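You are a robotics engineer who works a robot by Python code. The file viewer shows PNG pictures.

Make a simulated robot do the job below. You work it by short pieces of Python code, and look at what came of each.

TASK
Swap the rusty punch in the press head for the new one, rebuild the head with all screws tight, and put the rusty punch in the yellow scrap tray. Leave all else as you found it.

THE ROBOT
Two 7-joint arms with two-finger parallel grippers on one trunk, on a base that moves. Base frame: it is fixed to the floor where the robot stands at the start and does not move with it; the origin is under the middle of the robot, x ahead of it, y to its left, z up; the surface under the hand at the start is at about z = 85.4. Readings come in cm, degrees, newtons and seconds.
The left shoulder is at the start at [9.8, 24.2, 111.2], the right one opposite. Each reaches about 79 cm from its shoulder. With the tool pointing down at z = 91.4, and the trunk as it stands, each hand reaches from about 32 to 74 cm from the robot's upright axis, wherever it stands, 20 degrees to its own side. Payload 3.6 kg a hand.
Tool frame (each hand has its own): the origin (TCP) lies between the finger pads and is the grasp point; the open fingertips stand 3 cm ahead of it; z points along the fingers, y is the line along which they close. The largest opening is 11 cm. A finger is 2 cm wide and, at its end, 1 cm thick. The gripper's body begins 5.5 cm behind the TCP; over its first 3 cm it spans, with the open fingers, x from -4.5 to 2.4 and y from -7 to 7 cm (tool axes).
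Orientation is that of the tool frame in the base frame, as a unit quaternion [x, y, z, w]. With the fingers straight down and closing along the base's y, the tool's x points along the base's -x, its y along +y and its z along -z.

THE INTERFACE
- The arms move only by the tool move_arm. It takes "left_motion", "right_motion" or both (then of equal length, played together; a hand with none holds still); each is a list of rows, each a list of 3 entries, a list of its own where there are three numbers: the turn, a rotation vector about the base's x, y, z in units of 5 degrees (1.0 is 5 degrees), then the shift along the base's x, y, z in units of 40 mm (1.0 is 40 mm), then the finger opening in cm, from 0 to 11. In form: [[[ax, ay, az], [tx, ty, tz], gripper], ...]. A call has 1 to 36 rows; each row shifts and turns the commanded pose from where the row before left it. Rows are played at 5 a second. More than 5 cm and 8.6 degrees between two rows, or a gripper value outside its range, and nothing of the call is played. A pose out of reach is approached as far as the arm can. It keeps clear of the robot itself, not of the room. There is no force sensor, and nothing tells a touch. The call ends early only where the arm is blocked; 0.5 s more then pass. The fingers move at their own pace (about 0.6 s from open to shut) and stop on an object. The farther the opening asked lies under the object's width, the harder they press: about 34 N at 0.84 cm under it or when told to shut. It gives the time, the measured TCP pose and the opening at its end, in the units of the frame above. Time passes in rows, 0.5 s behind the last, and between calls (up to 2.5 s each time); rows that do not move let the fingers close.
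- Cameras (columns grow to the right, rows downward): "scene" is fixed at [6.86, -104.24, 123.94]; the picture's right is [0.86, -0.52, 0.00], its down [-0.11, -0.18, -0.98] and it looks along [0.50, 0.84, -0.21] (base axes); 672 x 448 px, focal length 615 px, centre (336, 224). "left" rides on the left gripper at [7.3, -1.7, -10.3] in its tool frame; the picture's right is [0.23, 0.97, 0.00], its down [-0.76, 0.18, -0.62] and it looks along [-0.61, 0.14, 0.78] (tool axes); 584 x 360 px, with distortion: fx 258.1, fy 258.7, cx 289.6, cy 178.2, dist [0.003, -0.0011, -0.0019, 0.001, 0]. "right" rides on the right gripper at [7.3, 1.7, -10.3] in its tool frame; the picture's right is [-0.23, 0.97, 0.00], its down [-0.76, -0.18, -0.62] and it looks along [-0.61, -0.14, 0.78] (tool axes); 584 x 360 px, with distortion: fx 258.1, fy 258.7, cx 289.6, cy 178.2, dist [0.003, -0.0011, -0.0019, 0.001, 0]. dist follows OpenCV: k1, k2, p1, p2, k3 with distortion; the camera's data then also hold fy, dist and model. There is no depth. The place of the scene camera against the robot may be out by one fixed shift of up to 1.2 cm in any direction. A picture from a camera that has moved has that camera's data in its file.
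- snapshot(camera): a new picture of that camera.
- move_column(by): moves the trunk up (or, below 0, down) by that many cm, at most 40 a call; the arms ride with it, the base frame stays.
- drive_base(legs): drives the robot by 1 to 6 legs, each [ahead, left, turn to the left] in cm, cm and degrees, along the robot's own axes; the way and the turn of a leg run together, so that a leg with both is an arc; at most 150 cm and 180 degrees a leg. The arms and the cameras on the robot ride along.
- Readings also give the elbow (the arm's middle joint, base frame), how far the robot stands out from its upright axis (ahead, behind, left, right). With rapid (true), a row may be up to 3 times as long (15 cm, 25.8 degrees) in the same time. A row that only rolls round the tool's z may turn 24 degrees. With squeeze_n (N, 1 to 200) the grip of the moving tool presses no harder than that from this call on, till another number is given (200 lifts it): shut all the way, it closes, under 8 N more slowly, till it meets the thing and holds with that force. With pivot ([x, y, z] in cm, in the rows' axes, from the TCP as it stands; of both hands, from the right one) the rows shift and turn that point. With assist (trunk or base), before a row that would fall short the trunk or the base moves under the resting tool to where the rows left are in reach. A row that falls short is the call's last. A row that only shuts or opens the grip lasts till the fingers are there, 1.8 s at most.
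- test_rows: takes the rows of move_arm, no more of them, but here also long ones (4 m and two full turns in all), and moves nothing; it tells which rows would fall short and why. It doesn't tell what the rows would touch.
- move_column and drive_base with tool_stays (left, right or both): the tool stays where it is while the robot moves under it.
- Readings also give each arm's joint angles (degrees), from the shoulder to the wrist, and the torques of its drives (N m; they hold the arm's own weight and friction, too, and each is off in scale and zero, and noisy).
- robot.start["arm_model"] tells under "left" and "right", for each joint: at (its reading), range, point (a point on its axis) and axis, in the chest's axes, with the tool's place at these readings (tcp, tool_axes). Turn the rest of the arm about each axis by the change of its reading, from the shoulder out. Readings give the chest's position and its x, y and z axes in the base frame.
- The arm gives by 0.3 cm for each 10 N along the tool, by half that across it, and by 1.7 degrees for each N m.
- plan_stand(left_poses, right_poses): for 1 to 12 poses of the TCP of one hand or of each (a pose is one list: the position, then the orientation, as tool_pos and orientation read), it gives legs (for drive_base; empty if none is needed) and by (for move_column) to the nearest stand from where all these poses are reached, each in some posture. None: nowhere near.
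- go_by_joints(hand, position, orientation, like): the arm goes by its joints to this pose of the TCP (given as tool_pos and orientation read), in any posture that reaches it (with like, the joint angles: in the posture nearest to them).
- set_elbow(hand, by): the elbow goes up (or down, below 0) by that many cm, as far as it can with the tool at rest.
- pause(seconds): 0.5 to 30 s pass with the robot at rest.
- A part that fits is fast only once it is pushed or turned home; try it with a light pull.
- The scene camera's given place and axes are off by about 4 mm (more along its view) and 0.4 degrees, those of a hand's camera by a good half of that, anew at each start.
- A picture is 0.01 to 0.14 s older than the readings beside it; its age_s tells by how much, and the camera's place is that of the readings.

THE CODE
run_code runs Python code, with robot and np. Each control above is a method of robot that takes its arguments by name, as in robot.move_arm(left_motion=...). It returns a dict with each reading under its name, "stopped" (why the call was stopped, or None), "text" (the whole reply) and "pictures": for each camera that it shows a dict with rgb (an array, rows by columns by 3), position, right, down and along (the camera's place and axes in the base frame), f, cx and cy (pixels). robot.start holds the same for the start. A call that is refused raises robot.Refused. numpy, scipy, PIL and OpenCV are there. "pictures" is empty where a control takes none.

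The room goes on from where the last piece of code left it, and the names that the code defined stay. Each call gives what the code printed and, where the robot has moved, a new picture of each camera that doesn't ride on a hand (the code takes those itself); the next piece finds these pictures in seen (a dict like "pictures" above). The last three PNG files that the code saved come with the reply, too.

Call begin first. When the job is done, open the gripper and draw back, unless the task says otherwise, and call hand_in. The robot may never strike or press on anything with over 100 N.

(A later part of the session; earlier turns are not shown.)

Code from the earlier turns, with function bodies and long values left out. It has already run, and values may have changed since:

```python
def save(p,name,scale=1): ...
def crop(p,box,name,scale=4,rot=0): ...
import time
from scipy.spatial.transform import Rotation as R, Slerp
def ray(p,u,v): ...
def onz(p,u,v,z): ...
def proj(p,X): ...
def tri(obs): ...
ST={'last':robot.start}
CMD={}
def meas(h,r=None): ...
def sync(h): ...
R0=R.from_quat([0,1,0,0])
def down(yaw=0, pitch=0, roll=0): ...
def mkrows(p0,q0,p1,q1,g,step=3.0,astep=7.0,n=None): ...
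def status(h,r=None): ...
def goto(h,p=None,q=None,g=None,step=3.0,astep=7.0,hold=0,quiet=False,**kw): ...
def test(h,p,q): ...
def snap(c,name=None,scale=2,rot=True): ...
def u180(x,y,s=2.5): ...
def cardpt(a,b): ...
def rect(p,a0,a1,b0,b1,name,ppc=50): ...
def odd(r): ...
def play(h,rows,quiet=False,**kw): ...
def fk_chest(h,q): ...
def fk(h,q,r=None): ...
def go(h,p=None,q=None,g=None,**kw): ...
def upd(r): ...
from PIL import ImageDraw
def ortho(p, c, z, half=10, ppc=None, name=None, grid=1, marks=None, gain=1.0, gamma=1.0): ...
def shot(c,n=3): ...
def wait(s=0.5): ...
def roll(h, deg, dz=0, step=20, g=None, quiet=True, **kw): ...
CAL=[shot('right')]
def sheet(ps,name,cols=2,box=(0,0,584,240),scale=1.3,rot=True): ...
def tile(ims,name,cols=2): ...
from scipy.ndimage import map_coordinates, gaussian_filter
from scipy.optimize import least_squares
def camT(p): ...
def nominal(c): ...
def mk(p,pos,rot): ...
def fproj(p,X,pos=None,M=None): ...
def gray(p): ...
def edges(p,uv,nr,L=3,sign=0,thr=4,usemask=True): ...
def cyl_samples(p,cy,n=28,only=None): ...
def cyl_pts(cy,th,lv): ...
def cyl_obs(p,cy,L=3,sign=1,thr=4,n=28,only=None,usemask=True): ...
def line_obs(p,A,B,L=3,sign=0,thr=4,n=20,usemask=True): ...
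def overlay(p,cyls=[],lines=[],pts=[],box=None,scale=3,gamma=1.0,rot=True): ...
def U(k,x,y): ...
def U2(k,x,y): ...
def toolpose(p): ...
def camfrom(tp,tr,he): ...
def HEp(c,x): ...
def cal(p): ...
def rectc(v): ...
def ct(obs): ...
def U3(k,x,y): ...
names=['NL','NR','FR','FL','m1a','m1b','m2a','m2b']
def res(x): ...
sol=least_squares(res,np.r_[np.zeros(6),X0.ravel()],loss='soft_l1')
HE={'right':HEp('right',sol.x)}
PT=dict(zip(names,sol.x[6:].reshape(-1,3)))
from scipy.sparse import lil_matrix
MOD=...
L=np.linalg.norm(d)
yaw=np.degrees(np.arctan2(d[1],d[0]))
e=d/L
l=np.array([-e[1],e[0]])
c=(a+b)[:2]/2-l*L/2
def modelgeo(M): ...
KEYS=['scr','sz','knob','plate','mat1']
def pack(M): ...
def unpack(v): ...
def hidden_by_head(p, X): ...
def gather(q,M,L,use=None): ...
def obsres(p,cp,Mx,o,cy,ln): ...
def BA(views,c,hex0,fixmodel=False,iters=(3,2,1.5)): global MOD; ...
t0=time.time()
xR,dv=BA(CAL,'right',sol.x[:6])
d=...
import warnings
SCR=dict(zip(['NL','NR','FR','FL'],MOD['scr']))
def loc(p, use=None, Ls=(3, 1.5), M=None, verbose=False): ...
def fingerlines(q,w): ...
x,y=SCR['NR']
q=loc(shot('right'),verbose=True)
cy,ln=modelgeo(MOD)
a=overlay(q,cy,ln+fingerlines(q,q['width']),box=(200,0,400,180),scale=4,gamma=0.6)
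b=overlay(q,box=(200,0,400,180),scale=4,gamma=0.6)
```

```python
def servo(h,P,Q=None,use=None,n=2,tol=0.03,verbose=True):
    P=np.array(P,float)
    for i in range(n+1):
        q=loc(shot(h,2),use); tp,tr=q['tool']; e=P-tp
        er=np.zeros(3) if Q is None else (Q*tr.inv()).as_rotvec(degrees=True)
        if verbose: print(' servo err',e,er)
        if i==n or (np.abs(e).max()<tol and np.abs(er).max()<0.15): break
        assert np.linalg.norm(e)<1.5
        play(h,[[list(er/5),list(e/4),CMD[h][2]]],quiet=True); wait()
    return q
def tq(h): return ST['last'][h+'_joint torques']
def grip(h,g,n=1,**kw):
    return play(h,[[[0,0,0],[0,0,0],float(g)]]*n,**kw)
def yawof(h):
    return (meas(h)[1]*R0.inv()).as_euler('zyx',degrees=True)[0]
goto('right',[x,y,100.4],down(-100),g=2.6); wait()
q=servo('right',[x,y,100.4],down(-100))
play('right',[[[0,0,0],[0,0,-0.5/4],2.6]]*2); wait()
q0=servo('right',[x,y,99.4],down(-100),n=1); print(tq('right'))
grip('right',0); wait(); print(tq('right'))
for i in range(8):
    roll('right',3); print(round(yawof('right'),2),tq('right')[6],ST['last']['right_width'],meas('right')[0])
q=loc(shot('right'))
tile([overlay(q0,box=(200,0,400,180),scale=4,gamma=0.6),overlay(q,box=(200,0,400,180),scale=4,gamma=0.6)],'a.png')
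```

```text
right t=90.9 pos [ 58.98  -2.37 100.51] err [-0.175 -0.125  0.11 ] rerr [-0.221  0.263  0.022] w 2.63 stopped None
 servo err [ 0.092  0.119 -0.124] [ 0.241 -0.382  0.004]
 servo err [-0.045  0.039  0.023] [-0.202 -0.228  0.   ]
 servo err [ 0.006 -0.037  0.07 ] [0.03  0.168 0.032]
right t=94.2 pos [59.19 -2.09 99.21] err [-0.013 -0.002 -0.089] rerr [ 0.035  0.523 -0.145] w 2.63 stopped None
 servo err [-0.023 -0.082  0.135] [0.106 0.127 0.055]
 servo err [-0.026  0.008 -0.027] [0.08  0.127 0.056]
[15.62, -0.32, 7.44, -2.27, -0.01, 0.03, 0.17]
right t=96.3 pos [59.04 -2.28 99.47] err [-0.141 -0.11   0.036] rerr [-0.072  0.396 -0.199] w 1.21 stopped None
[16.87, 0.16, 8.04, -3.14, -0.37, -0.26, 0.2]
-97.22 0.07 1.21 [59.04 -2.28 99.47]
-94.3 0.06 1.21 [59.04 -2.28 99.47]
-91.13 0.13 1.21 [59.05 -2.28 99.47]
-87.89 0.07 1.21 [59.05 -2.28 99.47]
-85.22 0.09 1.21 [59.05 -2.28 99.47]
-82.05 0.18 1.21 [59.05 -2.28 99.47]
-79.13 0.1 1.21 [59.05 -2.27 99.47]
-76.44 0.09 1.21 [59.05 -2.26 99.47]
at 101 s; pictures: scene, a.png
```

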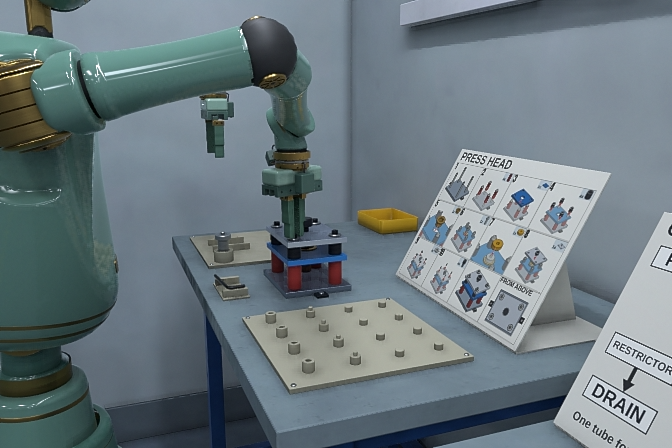

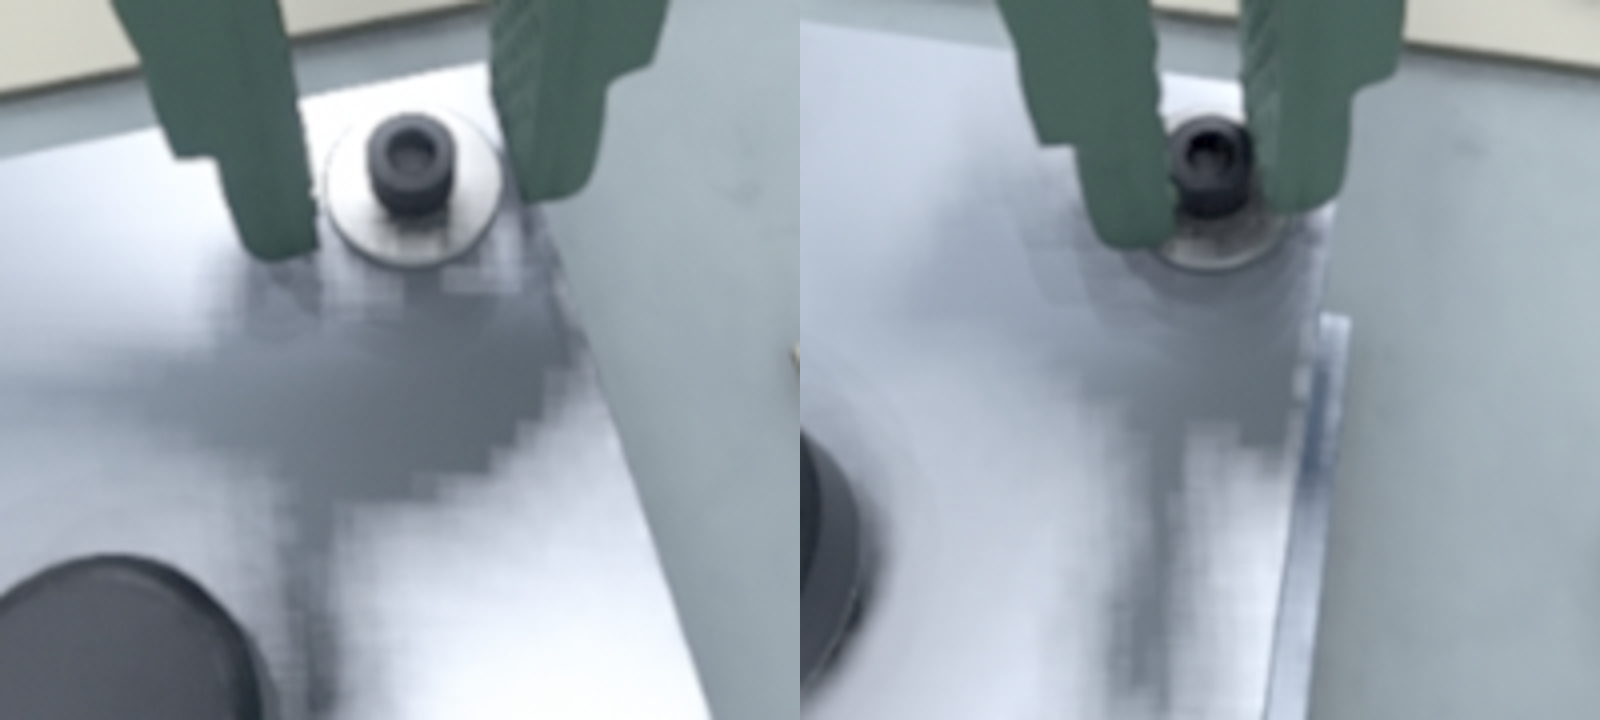

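```python
def hexview(q,c,z=97.0,half=0.9,size=300,lo=None,hi=None):
    qq=dict(q); f=q['f32']; 
    uv=fproj(q,np.array([[c[0],c[1],z]]))[0]; u,v=int(uv[0]),int(uv[1]); patch=f[v-8:v+9,u-8:u+9].mean(2)
    lo=patch.min() if lo is None else lo; hi=np.percentile(patch,85)*1.15 if hi is None else hi
    qq['rgb']=np.clip((f-lo)/(hi-lo)*255,0,255).astype(np.uint8)
    return ortho(qq,c,z,half,ppc=size/2/half,grid=0)
ims=[hexview(q0,SCR['NR']),hexview(q,SCR['NR'])]
for i in range(6):
    roll('right',15); print(round(yawof('right'),2),tq('right')[6],ST['last']['right_width'],meas('right')[0],ST['last']['right_joint angles'][6]); wait()
    q=loc(shot('right',6)); ims.append(hexview(q,SCR['NR']))
tile(ims,'a.png',4)
```

```text
-61.34 0.1 1.21 [59.06 -2.25 99.48] -79.6
-46.01 0.11 1.19 [59.15 -2.24 99.36] -94.9
-30.74 0.17 1.18 [59.13 -2.26 99.36] -110.6
-15.63 0.16 1.18 [59.11 -2.27 99.37] -125.2
-1.03 0.09 1.17 [59.11 -2.29 99.37] -140.3
14.01 0.15 1.17 [59.1  -2.29 99.47] -155.3
at 107 s; pictures: scene, a.png
```

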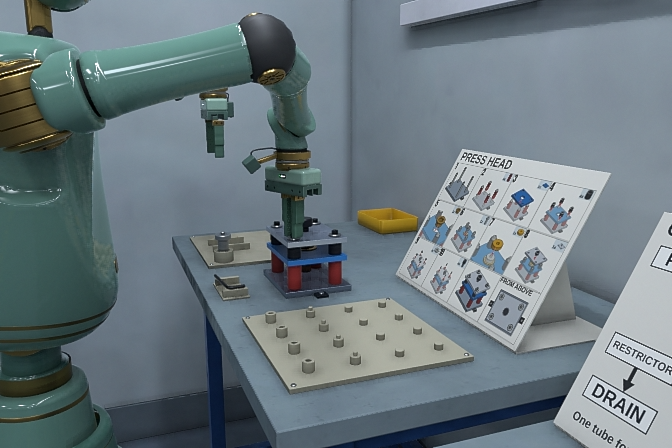

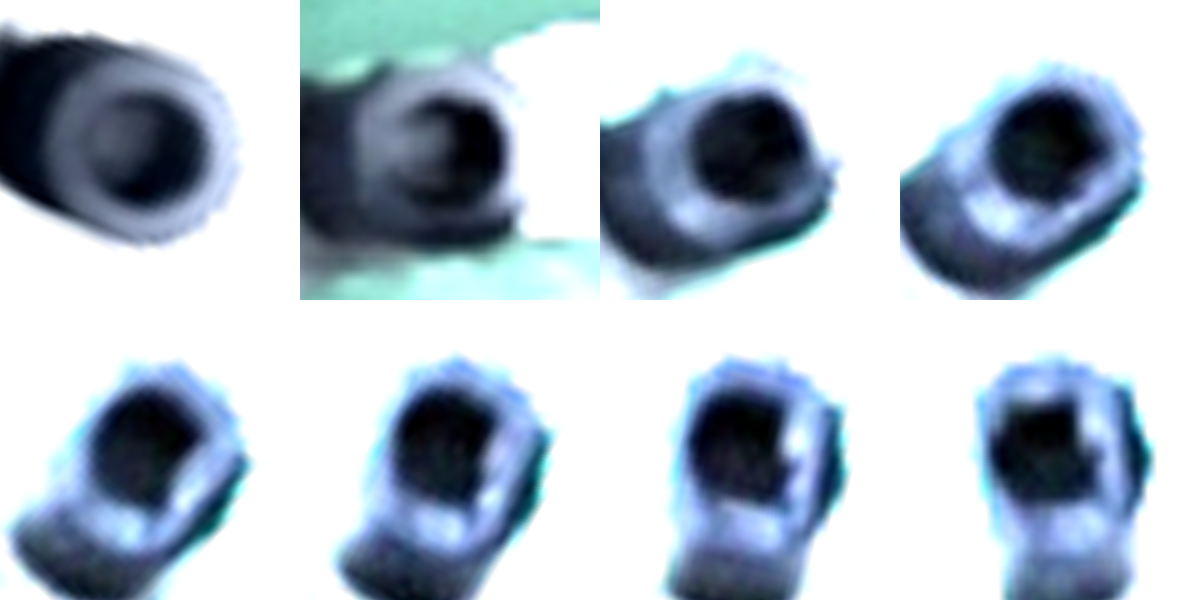

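```python
def fitcyl(views,cy0,free=(0,1,2),Ls=(3,2,1.5),sign=1,thr=5,only=None,n=28,usemask=True):
    # free: 0 x, 1 y, 2 z shift, 3 radius, 4 height
    cy0=np.array(cy0,float); v=np.zeros(5); free=list(free)
    mkc=lambda v:(cy0[0]+v[0],cy0[1]+v[1],cy0[2]+v[2],cy0[3]+v[2]+v[4],cy0[4]+v[3])
    for L in Ls:
        O=[cyl_obs(q,mkc(v),L,sign,thr,n,only,usemask) for q in views]
        def f(w):
            vv=v.copy(); vv[free]=w
            return np.concatenate([((fproj(q,cyl_pts(mkc(vv),th,lv))-e)*nr).sum(1) for q,(th,lv,e,nr) in zip(views,O) if len(th)]+[w*.1])
        s_=least_squares(f,v[free],loss='cauchy',f_scale=.3); v[free]=s_.x
    return np.array(mkc(v)),float(np.median(abs(s_.fun))),len(s_.fun)-len(free)
def scyl(n,dz=0): return (*SCR[n],MOD['sz'][0]+dz,MOD['sz'][1]+dz,MOD['sz'][2])
NOSCR=[('c',4)]+[('l',i) for i in range(8)]
grip('right',3); goto('right',[x,y,101.5]); wait()
V=[loc(shot('right'),NOSCR)]
goto('right',[x,y,101.5],down(-120,15),astep=8); wait(); V.append(loc(shot('right'),NOSCR))
goto('right',[x,y,101.5],down(-240,15),astep=8); wait(); V.append(loc(shot('right'),NOSCR))
print(fitcyl(V,scyl('NR')),fitcyl(V,scyl('NR'),free=(2,)),scyl('NR'))
tile([overlay(q,[scyl('NR')],box=(220,0,380,150),scale=3.3,gamma=0.6) for q in V]+[overlay(q,box=(220,0,380,150),scale=3.3,gamma=0.6) for q in V],'a.png',3)
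print(ST['last']['right_joint angles'])
```

```text
right t=108.7 pos [59.06 -2.3  99.47] err [-0.121 -0.13   0.036] rerr [-0.055 -0.174 -0.052] w 2.96 stopped None
right t=109.3 pos [ 58.94  -2.23 101.39] err [-0.215  0.015 -0.11 ] rerr [-0.041 -0.288 -0.052] w 2.96 stopped None
right t=113.7 pos [ 59.    -2.31 101.51] err [-0.155 -0.065  0.01 ] rerr [-0.035  0.099 -0.103] w 2.96 stopped None
right t=117.5 pos [ 59.01  -2.35 101.53] err [-0.145 -0.105  0.03 ] rerr [ 0.255 -0.142 -0.196] w 2.96 stopped None
(array([59.143, -2.253, 96.255, 96.963,  0.627]), 0.2053314195463563, 79) (array([59.155, -2.245, 96.256, 96.964,  0.627]), 0.21848202297331848, 77) (np.float64(59.155496666079266), np.float64(-2.2454395265524627), np.float64(96.25029330651297), np.float64(96.95833318416753), np.float64(0.6274774241481013))
[109.7, 16.6, -111.8, 86.5, -83.7, 79.5, 86.5]
at 118 s; pictures: scene, a.png
```

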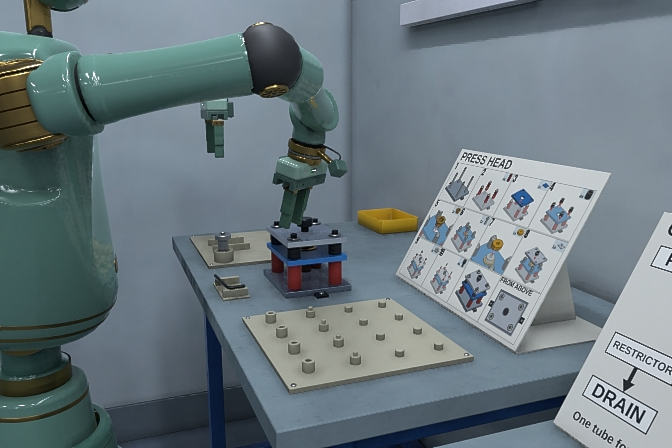

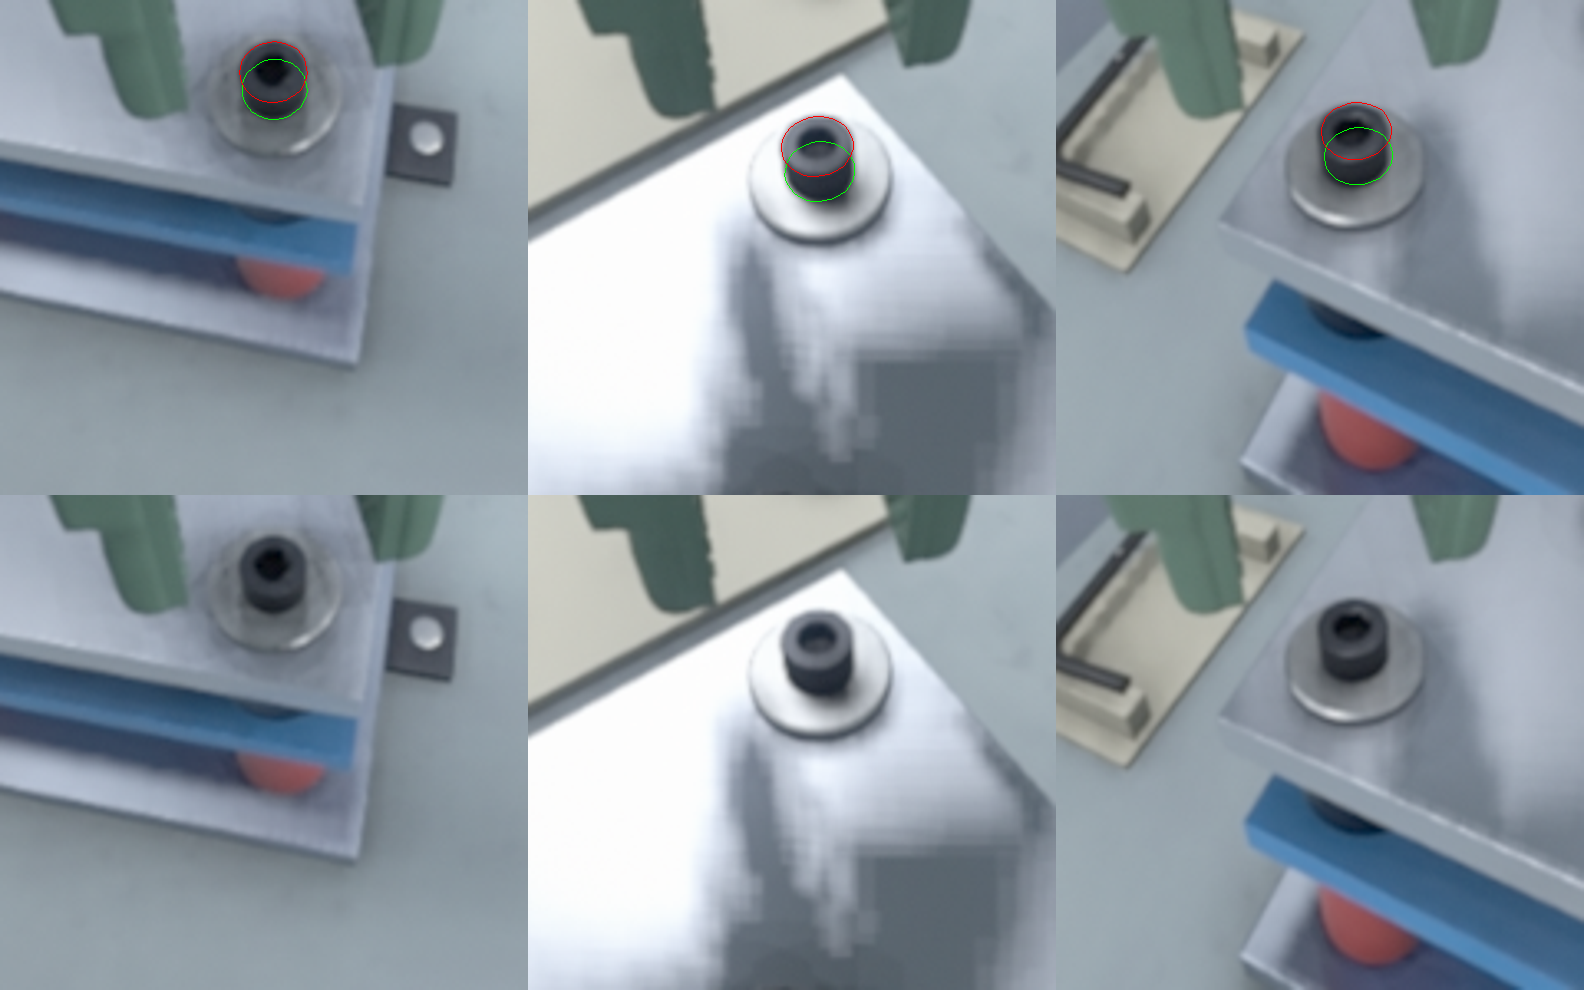

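```python
goto('right',[x,y,101.5],down(-295),astep=8); wait()
goto('right',[x,y,99.9],g=2.8); wait()
q=servo('right',[x,y,99.35],down(-295),use=NOSCR,n=2)
grip('right',0); wait(); print(tq('right'))
for i in range(5):
    roll('right',60,step=15); print(round(yawof('right'),2),tq('right')[6],ST['last']['right_width'],meas('right')[0],ST['last']['right_joint angles'][6])
grip('right',3); goto('right',[x,y,101.5]); wait()
V=[loc(shot('right'),NOSCR)]
goto('right',[x,y,101.5],down(-120,15),astep=8); wait(); V.append(loc(shot('right'),NOSCR))
print(fitcyl(V,scyl('NR')),fitcyl(V,scyl('NR'),free=(2,)))
tile([overlay(q,[scyl('NR')],box=(220,0,380,150),scale=3.3,gamma=0.6) for q in V]+[overlay(q,box=(220,0,380,150),scale=3.3,gamma=0.6) for q in V],'a.png',2)
```

```text
right t=120.0 pos [ 59.08  -2.27 101.46] err [-0.075 -0.025 -0.04 ] rerr [-0.07  -0.316 -0.066] w 2.96 stopped None
right t=121.3 pos [59.15 -2.44 99.91] err [-0.005 -0.195  0.01 ] rerr [-0.097 -0.062  0.25 ] w 2.77 stopped None
 servo err [ 0.068  0.125 -0.496] [ 0.093  0.122 -0.243]
 servo err [ 0.006  0.021 -0.041] [ 0.068  0.129 -0.222]
 servo err [ 0.039 -0.017 -0.011] [-0.273 -0.28   0.323]
right t=124.3 pos [59.23 -2.14 99.36] err [ 0.    -0.04  -0.003] rerr [-0.09   0.066  0.143] w 1.19 stopped None
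[15.57, -0.1, 7.09, -2.35, 0.05, 0.11, 0.17]
124.56 0.15 1.19 [59.2  -2.14 99.38] 93.7
-175.18 0.19 1.18 [59.18 -2.16 99.4 ] 33.5
-115.42 0.14 1.19 [59.07 -2.31 99.46] -25.6
-55.28 0.22 1.19 [59.11 -2.31 99.48] -85.7
5.16 0.13 1.18 [59.11 -2.29 99.51] -145.8
right t=131.6 pos [59.1  -2.32 99.38] err [-0.13  -0.22   0.017] rerr [-0.064 -0.09   0.05 ] w 3.0 stopped None
right t=132.2 pos [ 58.95  -2.38 101.36] err [-0.205 -0.135 -0.14 ] rerr [ 0.05  -0.086 -0.065] w 3.0 stopped None
right t=136.4 pos [ 59.04  -2.37 101.51] err [-0.115 -0.125  0.01 ] rerr [0.012 0.275 0.031] w 3.0 stopped None
(array([59.146, -2.246, 96.363, 97.071,  0.627]), 0.14966492938135761, 54) (array([59.155, -2.245, 96.361, 97.069,  0.627]), 0.16431113402112635, 54)
at 137 s; pictures: scene, a.png
```

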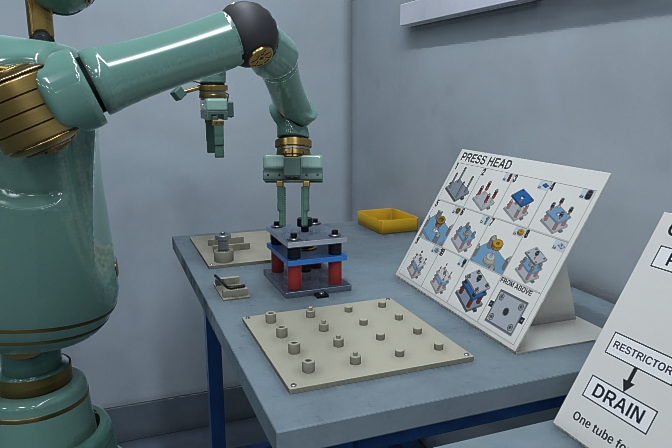

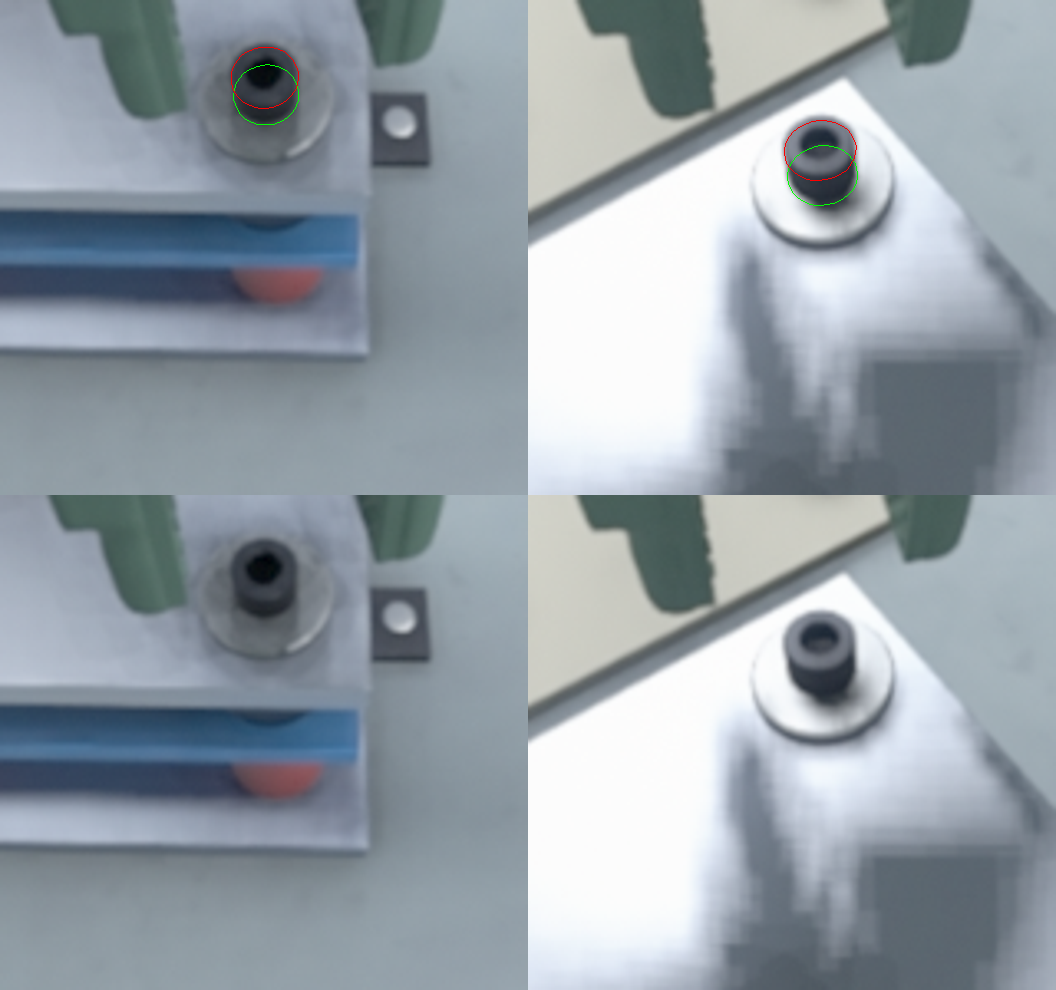

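```python
def tq7(h,n=4):
    v=[tq(h)[6]]
    for i in range(n-1):
        r=robot.snapshot(camera=h)
        if h+'_joint torques' in r: v.append(r[h+'_joint torques'][6])
        else: wait(); v.append(tq(h)[6])
    return np.array(v)
print(robot.snapshot(camera='right').keys())
goto('right',[x,y,101.5],down(5),astep=8); wait()
goto('right',[x,y,99.9],g=2.8); wait()
q=servo('right',[x,y,99.42],down(5),use=NOSCR,n=2)
grip('right',0); wait(); print(tq7('right'))
for i in range(3):
    roll('right',-100,dz=-0.03,step=15); print(round(yawof('right'),2),tq7('right'),ST['last']['right_width'])
grip('right',2.8); roll('right',300); wait()
q=servo('right',[x,y,99.35],down(5),use=NOSCR,n=2)
print(fitcyl([q],scyl('NR'),free=(2,)))
grip('right',0); wait(); y0=yawof('right'); print(y0,tq7('right'))
for i in range(12):
    roll('right',-10,step=10); t=tq7('right'); print(-10*(i+1),round(yawof('right')-y0,2),t,t.mean().round(3),ST['last']['right_width'])
```

```text
dict_keys(['stopped', 'text', 'taken', 'pictures'])
right t=140.6 pos [ 58.92  -2.25 101.54] err [-0.235 -0.005  0.04 ] rerr [-0.333 -0.244  0.273] w 3.0 stopped None
right t=141.8 pos [ 59.    -2.43 100.03] err [-0.155 -0.185  0.13 ] rerr [-0.224 -0.124  0.158] w 2.81 stopped None
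 servo err [ 0.132  0.202 -0.506] [ 0.208  0.108 -0.154]
 servo err [ 0.013 -0.038  0.059] [ 0.163  0.104 -0.204]
 servo err [ 0.018 -0.098  0.007] [-0.078 -0.358  0.307]
right t=145.0 pos [59.14 -2.34 99.46] err [-0.161 -0.259  0.007] rerr [-0.038  0.032  0.058] w 1.2 stopped None
[0.13 0.17 0.16 0.22]
-95.27 [0.11 0.11 0.16 0.22] 1.19
164.83 [0.21 0.16 0.14 0.2 ] 1.19
64.68 [0.21 0.22 0.12 0.15] 1.19
right t=157.3 pos [59.2  -2.25 99.47] err [-0.101 -0.169  0.107] rerr [-0.09  -0.076  0.195] w 2.8 stopped None
 servo err [-0.129  0.009 -0.082] [-0.296 -0.21   0.303]
 servo err [ 0.058 -0.033  0.058] [-0.045  0.139 -0.177]
 servo err [ 0.007  0.053 -0.049] [-0.092  0.174 -0.192]
(array([59.155, -2.245, 96.242, 96.95 ,  0.627]), 0.25338062612873996, 28)
right t=163.9 pos [59.17 -2.28 99.43] err [-0.06  -0.175  0.092] rerr [-0.264 -0.037  0.16 ] w 1.17 stopped None
4.929540313417506 [0.15 0.18 0.18 0.18]
-10 -10.09 [0.25 0.23 0.19 0.12] 0.197 1.17
-20 -19.63 [0.22 0.23 0.19 0.17] 0.202 1.17
-30 -29.75 [0.24 0.26 0.2  0.18] 0.22 1.17
-40 -40.21 [0.27 0.19 0.18 0.2 ] 0.21 1.17
-50 -49.85 [0.27 0.23 0.14 0.17] 0.202 1.17
-60 -59.8 [0.26 0.19 0.18 0.22] 0.212 1.17
-70 -69.61 [0.28 0.13 0.25 0.22] 0.22 1.17
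-80 -80.14 [0.29 0.24 0.22 0.21] 0.24 1.17
-90 -89.82 [0.3  0.24 0.22 0.22] 0.245 1.17
-100 -100.04 [0.18 0.14 0.19 0.15] 0.165 1.17
-110 -109.88 [0.34 0.28 0.19 0.15] 0.24 1.18
-120 -120.0 [0.32 0.18 0.19 0.27] 0.24 1.18
at 191 s; pictures: scene
```

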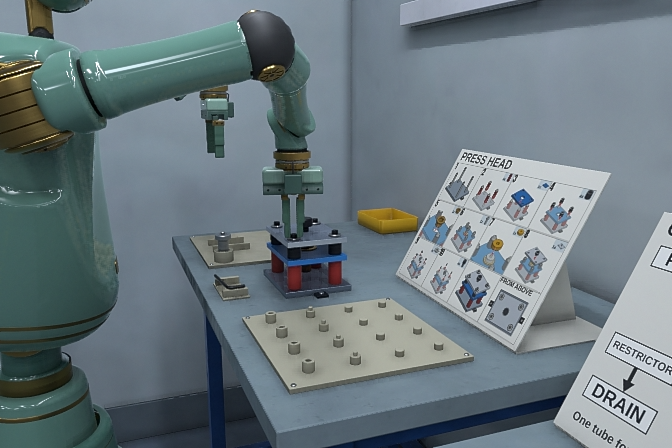

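```python
def closelook(n,ztop=96.96,d=7.0,h='right',back=True):
    yaw=-100 if n[1]=='R' else -280
    Q=down(yaw); P=np.r_[SCR[n],ztop]-Q.apply([5.3,1.2,d-9.95])
    p0=CMD[h][0]
    if p0[2]<102.4: goto(h,[p0[0],p0[1],102.5],quiet=True)
    turnto(h,yaw)
    goto(h,[P[0],P[1],102.5],Q,quiet=True); goto(h,P,Q,step=2,quiet=True); wait()
    q=loc(shot(h,8),use=[('c',i) for i in range(4) if names[i]!=n]+[('l',i) for i in range(8)])
    if back: goto(h,[P[0],P[1],102.5],Q,quiet=True)
    return q
def cmdyaw(h):
    # yaw of the commanded pose, unwrapped by joint 7
    y=(CMD[h][1]*R0.inv()).as_euler('zyx',degrees=True)[0]; j7=ST['last'][h+'_joint angles'][6]
    ref=(-145-j7) if h=='right' else (65-j7)
    return y+360*np.round((ref-y)/360)
def turnto(h,yaw):
    d=yaw-cmdyaw(h)
    if abs(d)>8: roll(h,d,step=22)
grip('right',2.8)
q=closelook('NR')
c=fitcyl([q],scyl('NR'),free=(0,1),Ls=(5,3,2))[0]; print(c)
tile([overlay(q,scale=1.5,gamma=0.6),hexview(q,c[:2],96.96,size=500)],'a.png',2)
```

```text
right t=192.1 pos [59.18 -2.2  99.53] err [-0.05  -0.095  0.192] rerr [-0.011  0.159  0.165] w 2.78 stopped None
[59.143 -2.275 96.25  96.958  0.627]
at 197 s; pictures: scene, a.png
```

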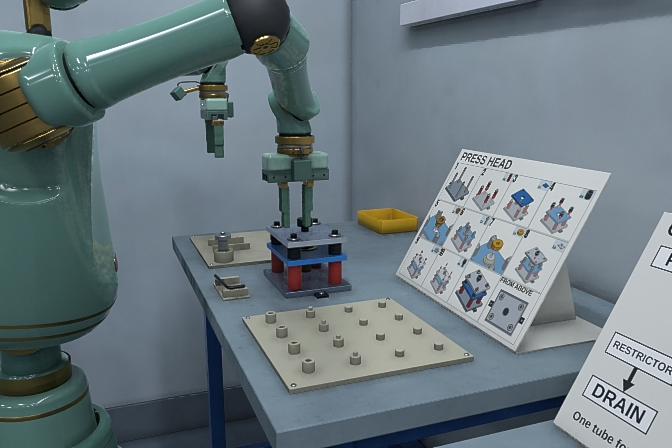

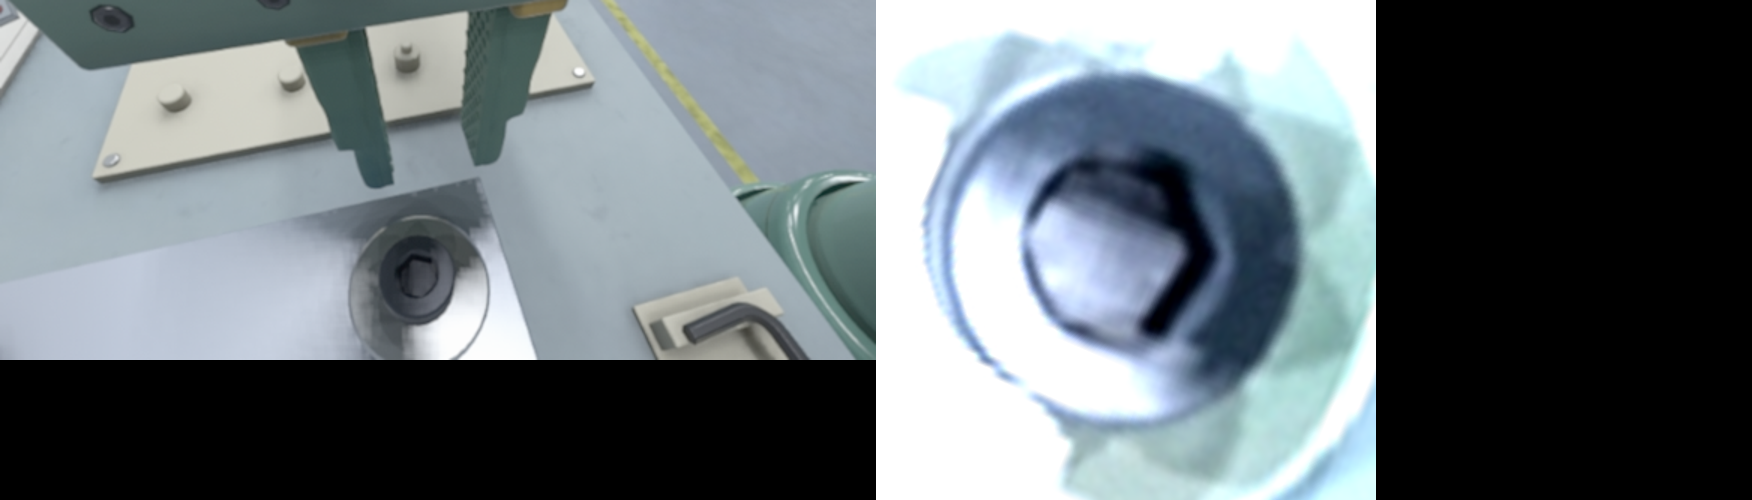

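```python
def hexangle(q,c,z=96.96,half=0.6,ppc=200):
    N=int(2*half*ppc); xs=c[0]+half-(np.arange(N)+.5)/ppc; ys=c[1]+half-(np.arange(N)+.5)/ppc
    Y,X=np.meshgrid(ys,xs); uv=fproj(q,np.stack([X.ravel(),Y.ravel(),np.full(N*N,z)],1))
    I=map_coordinates(gray(q),[uv[:,1],uv[:,0]],order=3).reshape(N,N); I=gaussian_filter(np.log(I+5),2)
    gx,gy=np.gradient(I); gx,gy=-gx,-gy
    m=np.hypot(X-c[0],Y-c[1])<0.40
    w=(gx*gx+gy*gy)*m; S=(w*np.exp(6j*np.arctan2(gy,gx))).sum()/w.sum()
    return (np.degrees(np.angle(S))/6)%60,abs(S)   # direction of a flat's normal, base frame
def hexdraw(q,c,ang,z=96.96,size=400):
    I=hexview(q,c,z,size=size); D=ImageDraw.Draw(I); ppc=size/1.8
    for k in range(6):
        a=np.radians(ang+30+60*k); P=[(size/2-r*np.sin(a)*ppc,size/2-r*np.cos(a)*ppc) for r in (0.42,0.6)]
        D.line(P,fill=(255,0,0))
    D.text((4,4),'%.1f'%ang,fill=(255,0,0)); return I
def hexof(n,ztop=96.96):
    q=closelook(n,ztop); c=fitcyl([q],scyl(n,ztop-96.96),free=(0,1),Ls=(5,3,2))[0]; a,s_=hexangle(q,c,ztop); print(n,'hex',round(a,1),round(s_,2),c[:2]); return a,hexdraw(q,c,a,ztop)
a0,s_=hexangle(q,c); print(a0,s_); ims=[hexdraw(q,c,a0)]
def fingergrip(n,yaw,ztop=96.96,h='right'):
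    x,y=SCR[n]; z=ztop+2.42
    p0=CMD[h][0]
    if p0[2]<101.4: goto(h,[p0[0],p0[1],101.5],quiet=True)
    turnto(h,yaw); goto(h,[x,y,CMD[h][0][2]],down(yaw),g=2.8,quiet=True); goto(h,[x,y,z+0.5],quiet=True); wait()
    q=servo(h,[x,y,z],down(yaw),use=NOSCR,n=2,tol=0.06,verbose=False); grip(h,0,quiet=True); wait(); return q
for k in range(2):
    fingergrip('NR',-90); roll('right',-25,step=10); print(tq7('right')); grip('right',2.8,quiet=True)
    a,im=hexof('NR'); ims.append(im)
tile(ims,'a.png',3)
```

```text
51.658894 0.34184694
[0.31 0.21 0.21 0.17]
NR hex 48.4 0.38 [59.123 -2.273]
[0.37 0.25 0.14 0.22]
NR hex 37.1 0.4 [59.129 -2.274]
at 225 s; pictures: scene, a.png
```

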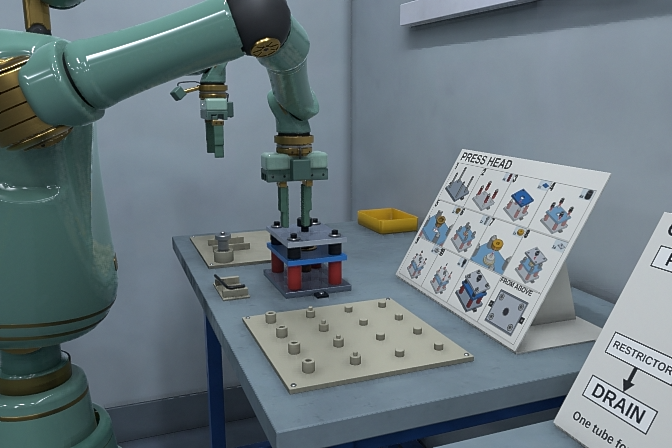

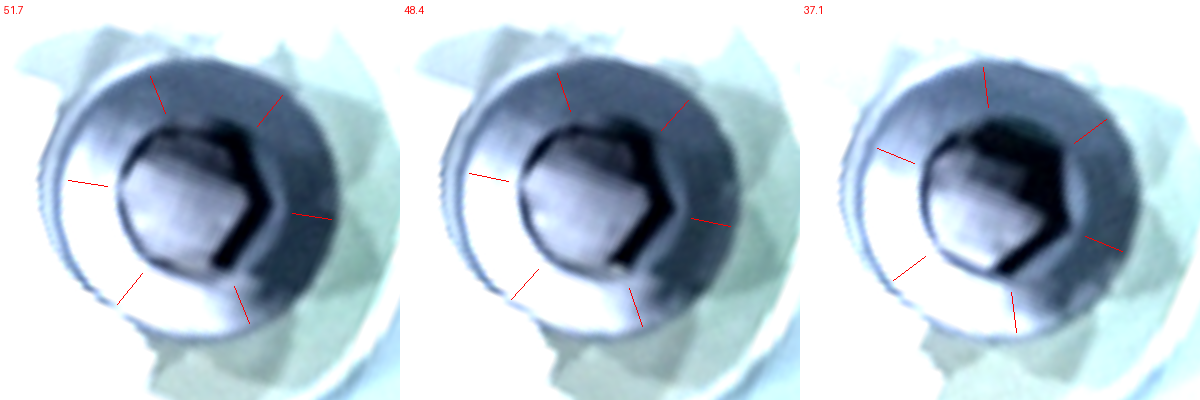

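```python
HEX0={}; ims=[]
for n in ['FR','FL','NL']:
    a,im=hexof(n); HEX0[n]=a; ims.append(im); print(ST['last']['right_joint angles'])
tile(ims,'a.png',3)
```

```text
FR hex 20.1 0.59 [67.448 -3.708]
[116.3, 12.3, -121.2, 75.8, -87.4, 83.4, -61.8]
NOTE None ['right hand out of reach, approached as far as the arm can: row 7 (row 7: joint 2 at its end (1 is at the shoulder); short by 2.9 cm and 0.0 degrees)']
right t=233.4 pos [ 69.91   7.48 102.53] err [-1.694 -5.655  0.03 ] rerr [ 0.147 -0.176  0.022] w 2.79 stopped None
Traceback (most recent call last):
  File "code33", line 16, in hexof
    q=closelook(n,ztop); c=fitcyl([q],scyl(n,ztop-96.96),free=(0,1),Ls=(5,3,2))[0]; a,s_=hexangle(q,c,ztop); print(n,'hex',round(a,1),round(s_,2),c[:2]); return a,hexdraw(q,c,a,ztop)
  File "code32", line 7, in closelook
    goto(h,[P[0],P[1],102.5],Q,quiet=True); goto(h,P,Q,step=2,quiet=True); wait()
    ~~~~^^^^^^^^^^^^^^^^^^^^^^^^^^^^^^^^^^
  File "code4", line 36, in goto
    return play(h,rows,quiet,**kw)
  File "code9", line 14, in play
    print('NOTE',r['stopped'],o); status(h); sync(h); raise RuntimeError('move ended early')
                                                      ^^^^^^^^^^^^^^^^^^^^^^^^^^^^^^^^^^^^^^
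RuntimeError: move ended early
at 233 s; pictures: scene
```

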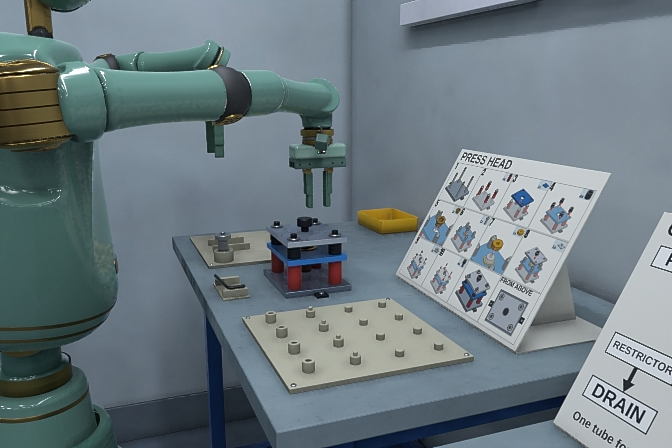

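```python
goto('right',[60,0,107],down(-280))
upd(robot.drive_base(legs=[[5,6,0]])); wait(); sync('right'); sync('left')
for n in ['FL','NL']:
    a,im=hexof(n); HEX0[n]=a; ims.append(im); print(ST['last']['right_joint angles'])
tile(ims,'a.png',3)
q=loc(shot('right'),verbose=True)
```

```text
right t=234.9 pos [ 60.13   0.03 106.86] err [ 0.13  0.03 -0.14] rerr [-0.263 -0.221  0.022] w 2.79 stopped None
stopped None [] [19.36, 14.41, -11.4] [23.43, 13.31, 121.85]
FL hex 18.6 0.39 [69.508  8.156]
[106.9, -12.1, -108.8, 54.0, -98.4, 95.0, 122.6]
NL hex 19.9 0.45 [61.211  9.586]
[109.7, -5.5, -105.6, 80.2, -101.2, 90.9, 143.7]
loc d [ 0.021  0.042  0.046 -0.007 -0.019 -0.001] n 73 tool [ 63.444  14.553 102.542]
at 245 s; pictures: scene, a.png
```

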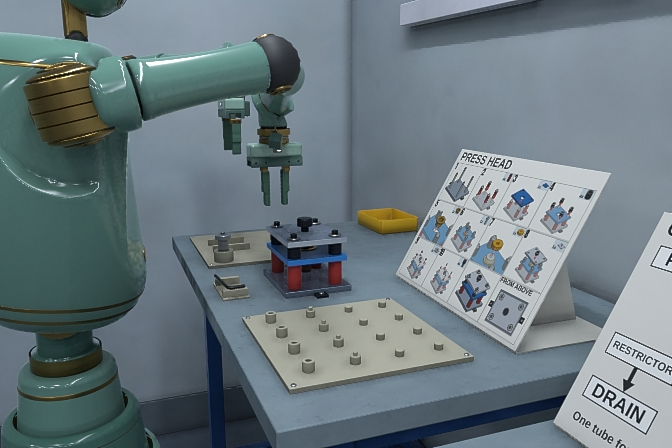

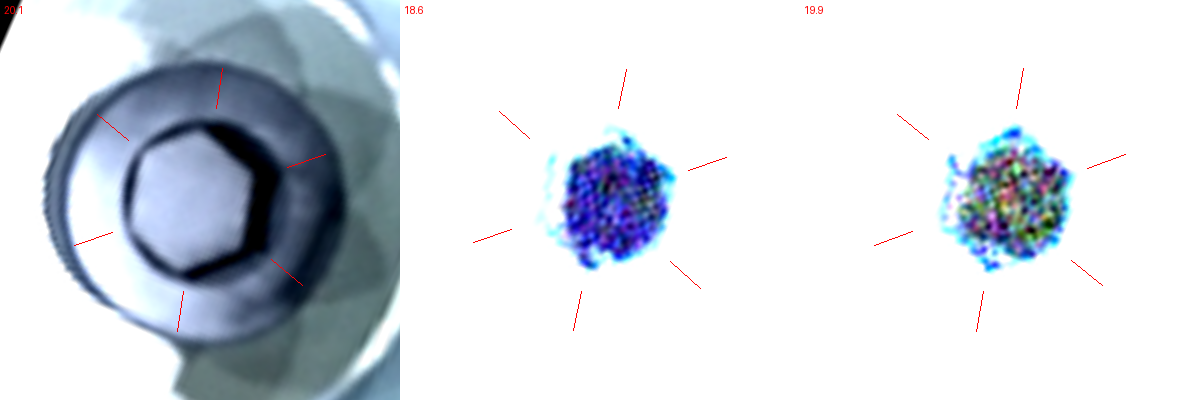

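```python
def hexview(q,c,z=97.0,half=0.9,size=300):
    qq=dict(q); f=q['f32']; th=np.linspace(0,6.28,24); rr=np.linspace(0,0.55,6)
    X=np.array([[c[0]+r*np.cos(t),c[1]+r*np.sin(t),z] for t in th for r in rr]); uv=fproj(q,X)
    pa=map_coordinates(f.mean(2),[uv[:,1],uv[:,0]],order=1); lo=pa.min()-2; hi=pa.max()*1.3
    qq['rgb']=np.clip((f-lo)/(hi-lo)*255,0,255).astype(np.uint8)
    return ortho(qq,c,z,half,ppc=size/2/half,grid=0)
ims=[]
for d in [-40,25,25,25]:
    fingergrip('FR',-100); roll('right',d,step=10); print(d,tq('right')[6],ST['last']['right_width']); grip('right',2.8,quiet=True)
    a,im=hexof('FR'); ims.append(im)
tile(ims,'a.png',4)
```

```text
-40 0.22 1.16
FR hex 14.0 0.55 [67.426 -3.694]
25 0.11 1.07
FR hex 15.4 0.53 [67.433 -3.697]
25 0.24 1.07
FR hex 20.0 0.53 [67.422 -3.698]
25 0.06 1.24
FR hex 43.4 0.56 [67.445 -3.704]
at 297 s; pictures: scene, a.png
```

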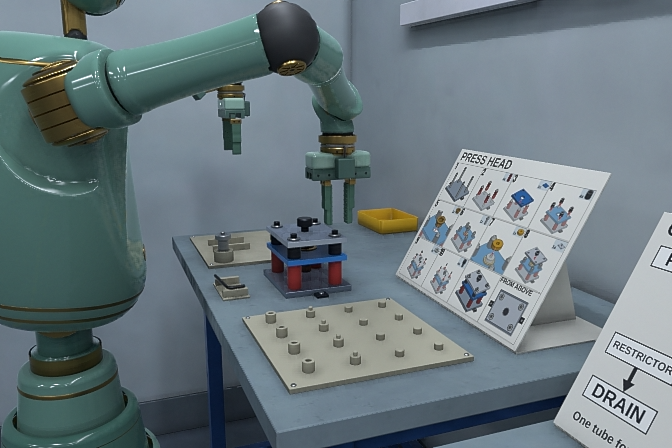

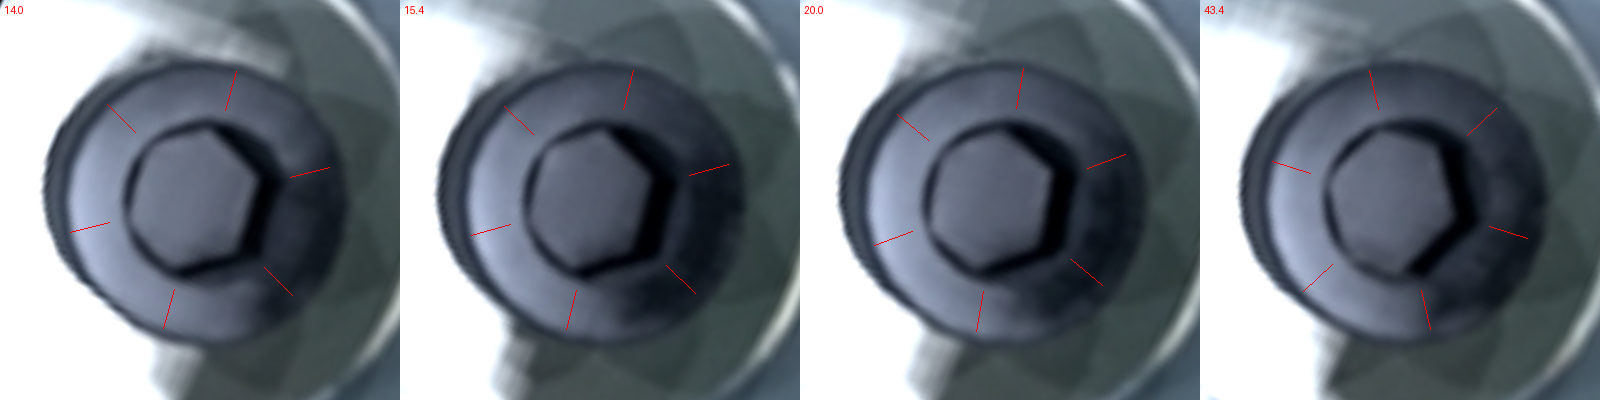

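```python
def fingergrip(n,yaw,ztop=96.96,h='right',depth=0.68,dx=0):
    x,y=SCR[n]; z=ztop+3-depth
    p0=CMD[h][0]
    if p0[2]<101.4: goto(h,[p0[0],p0[1],101.5],quiet=True)
    turnto(h,yaw); goto(h,[x,y,CMD[h][0][2]],down(yaw),g=2.8,quiet=True); goto(h,[x,y,z+0.5],quiet=True); wait()
    q=servo(h,np.array([x,y,z])+down(yaw).apply([dx,0,0]),down(yaw),use=NOSCR,n=3,tol=0.05,verbose=False); grip(h,0,quiet=True); wait(); 
    print('  grip at',q['tool'][0]-[x,y,z],'w',ST['last'][h+'_width']); return q
ims=[]
for d in [-40,-40,-40]:
    fingergrip('FR',-80); roll('right',d,step=20); print(d,tq('right')[6],ST['last']['right_width']); grip('right',2.8,quiet=True)
    a,im=hexof('FR'); ims.append(im)
tile(ims,'a.png',4)
```

```text
grip at [-0.015  0.017  0.029] w 1.21
-40 0.22 1.14
FR hex 29.0 0.5 [67.434 -3.704]
  grip at [ 0.1   -0.056  0.044] w 1.21
-40 0.33 1.22
FR hex 47.7 0.56 [67.425 -3.691]
  grip at [0.043 0.053 0.041] w 1.17
-40 0.32 1.16
FR hex 41.9 0.56 [67.429 -3.689]
at 337 s; pictures: scene, a.png
```

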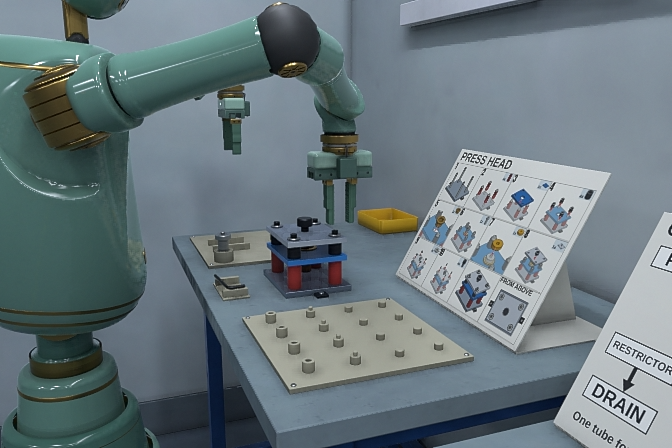

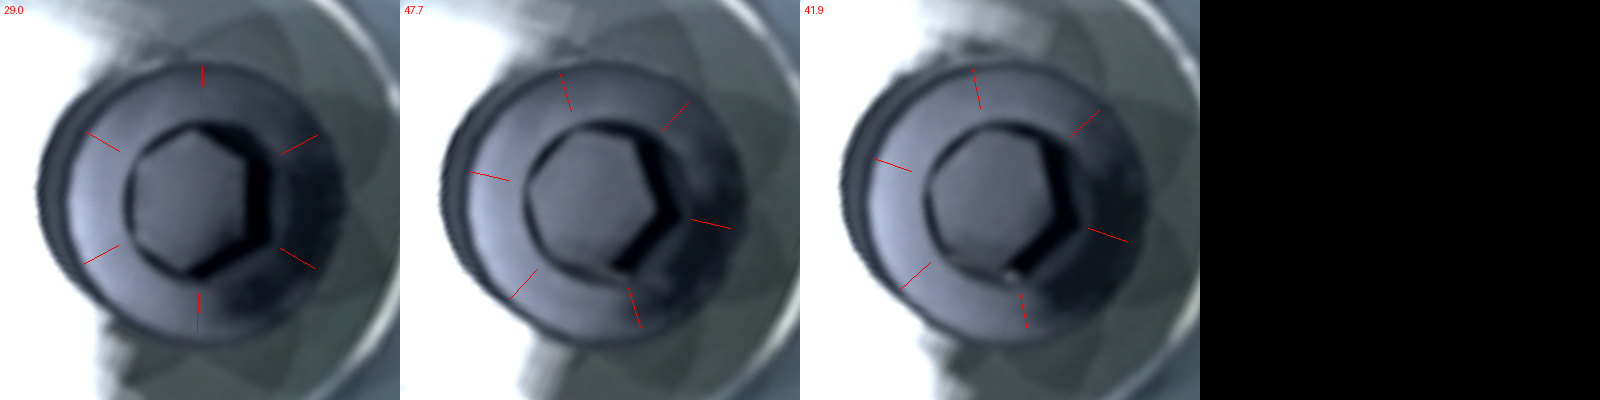

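```python
ims=[]
for d in [-40,-40,-40]:
    fingergrip('FR',-80); roll('right',d,step=20); print(d,tq7('right',3),ST['last']['right_width']); grip('right',2.8,quiet=True)
    a,im=hexof('FR'); ims.append(im)
tile(ims,'a.png',4)
```

```text
grip at [ 0.003 -0.085 -0.009] w 1.22
-40 [0.34 0.14 0.16] 1.14
FR hex 41.0 0.6 [67.425 -3.698]
  grip at [ 0.134  0.066 -0.045] w 1.23
-40 [0.25 0.21 0.18] 1.13
FR hex 39.1 0.55 [67.438 -3.705]
  grip at [-0.003  0.075 -0.004] w 1.21
-40 [0.32 0.28 0.26] 1.16
FR hex 37.7 0.56 [67.431 -3.705]
at 381 s; pictures: scene, a.png
```

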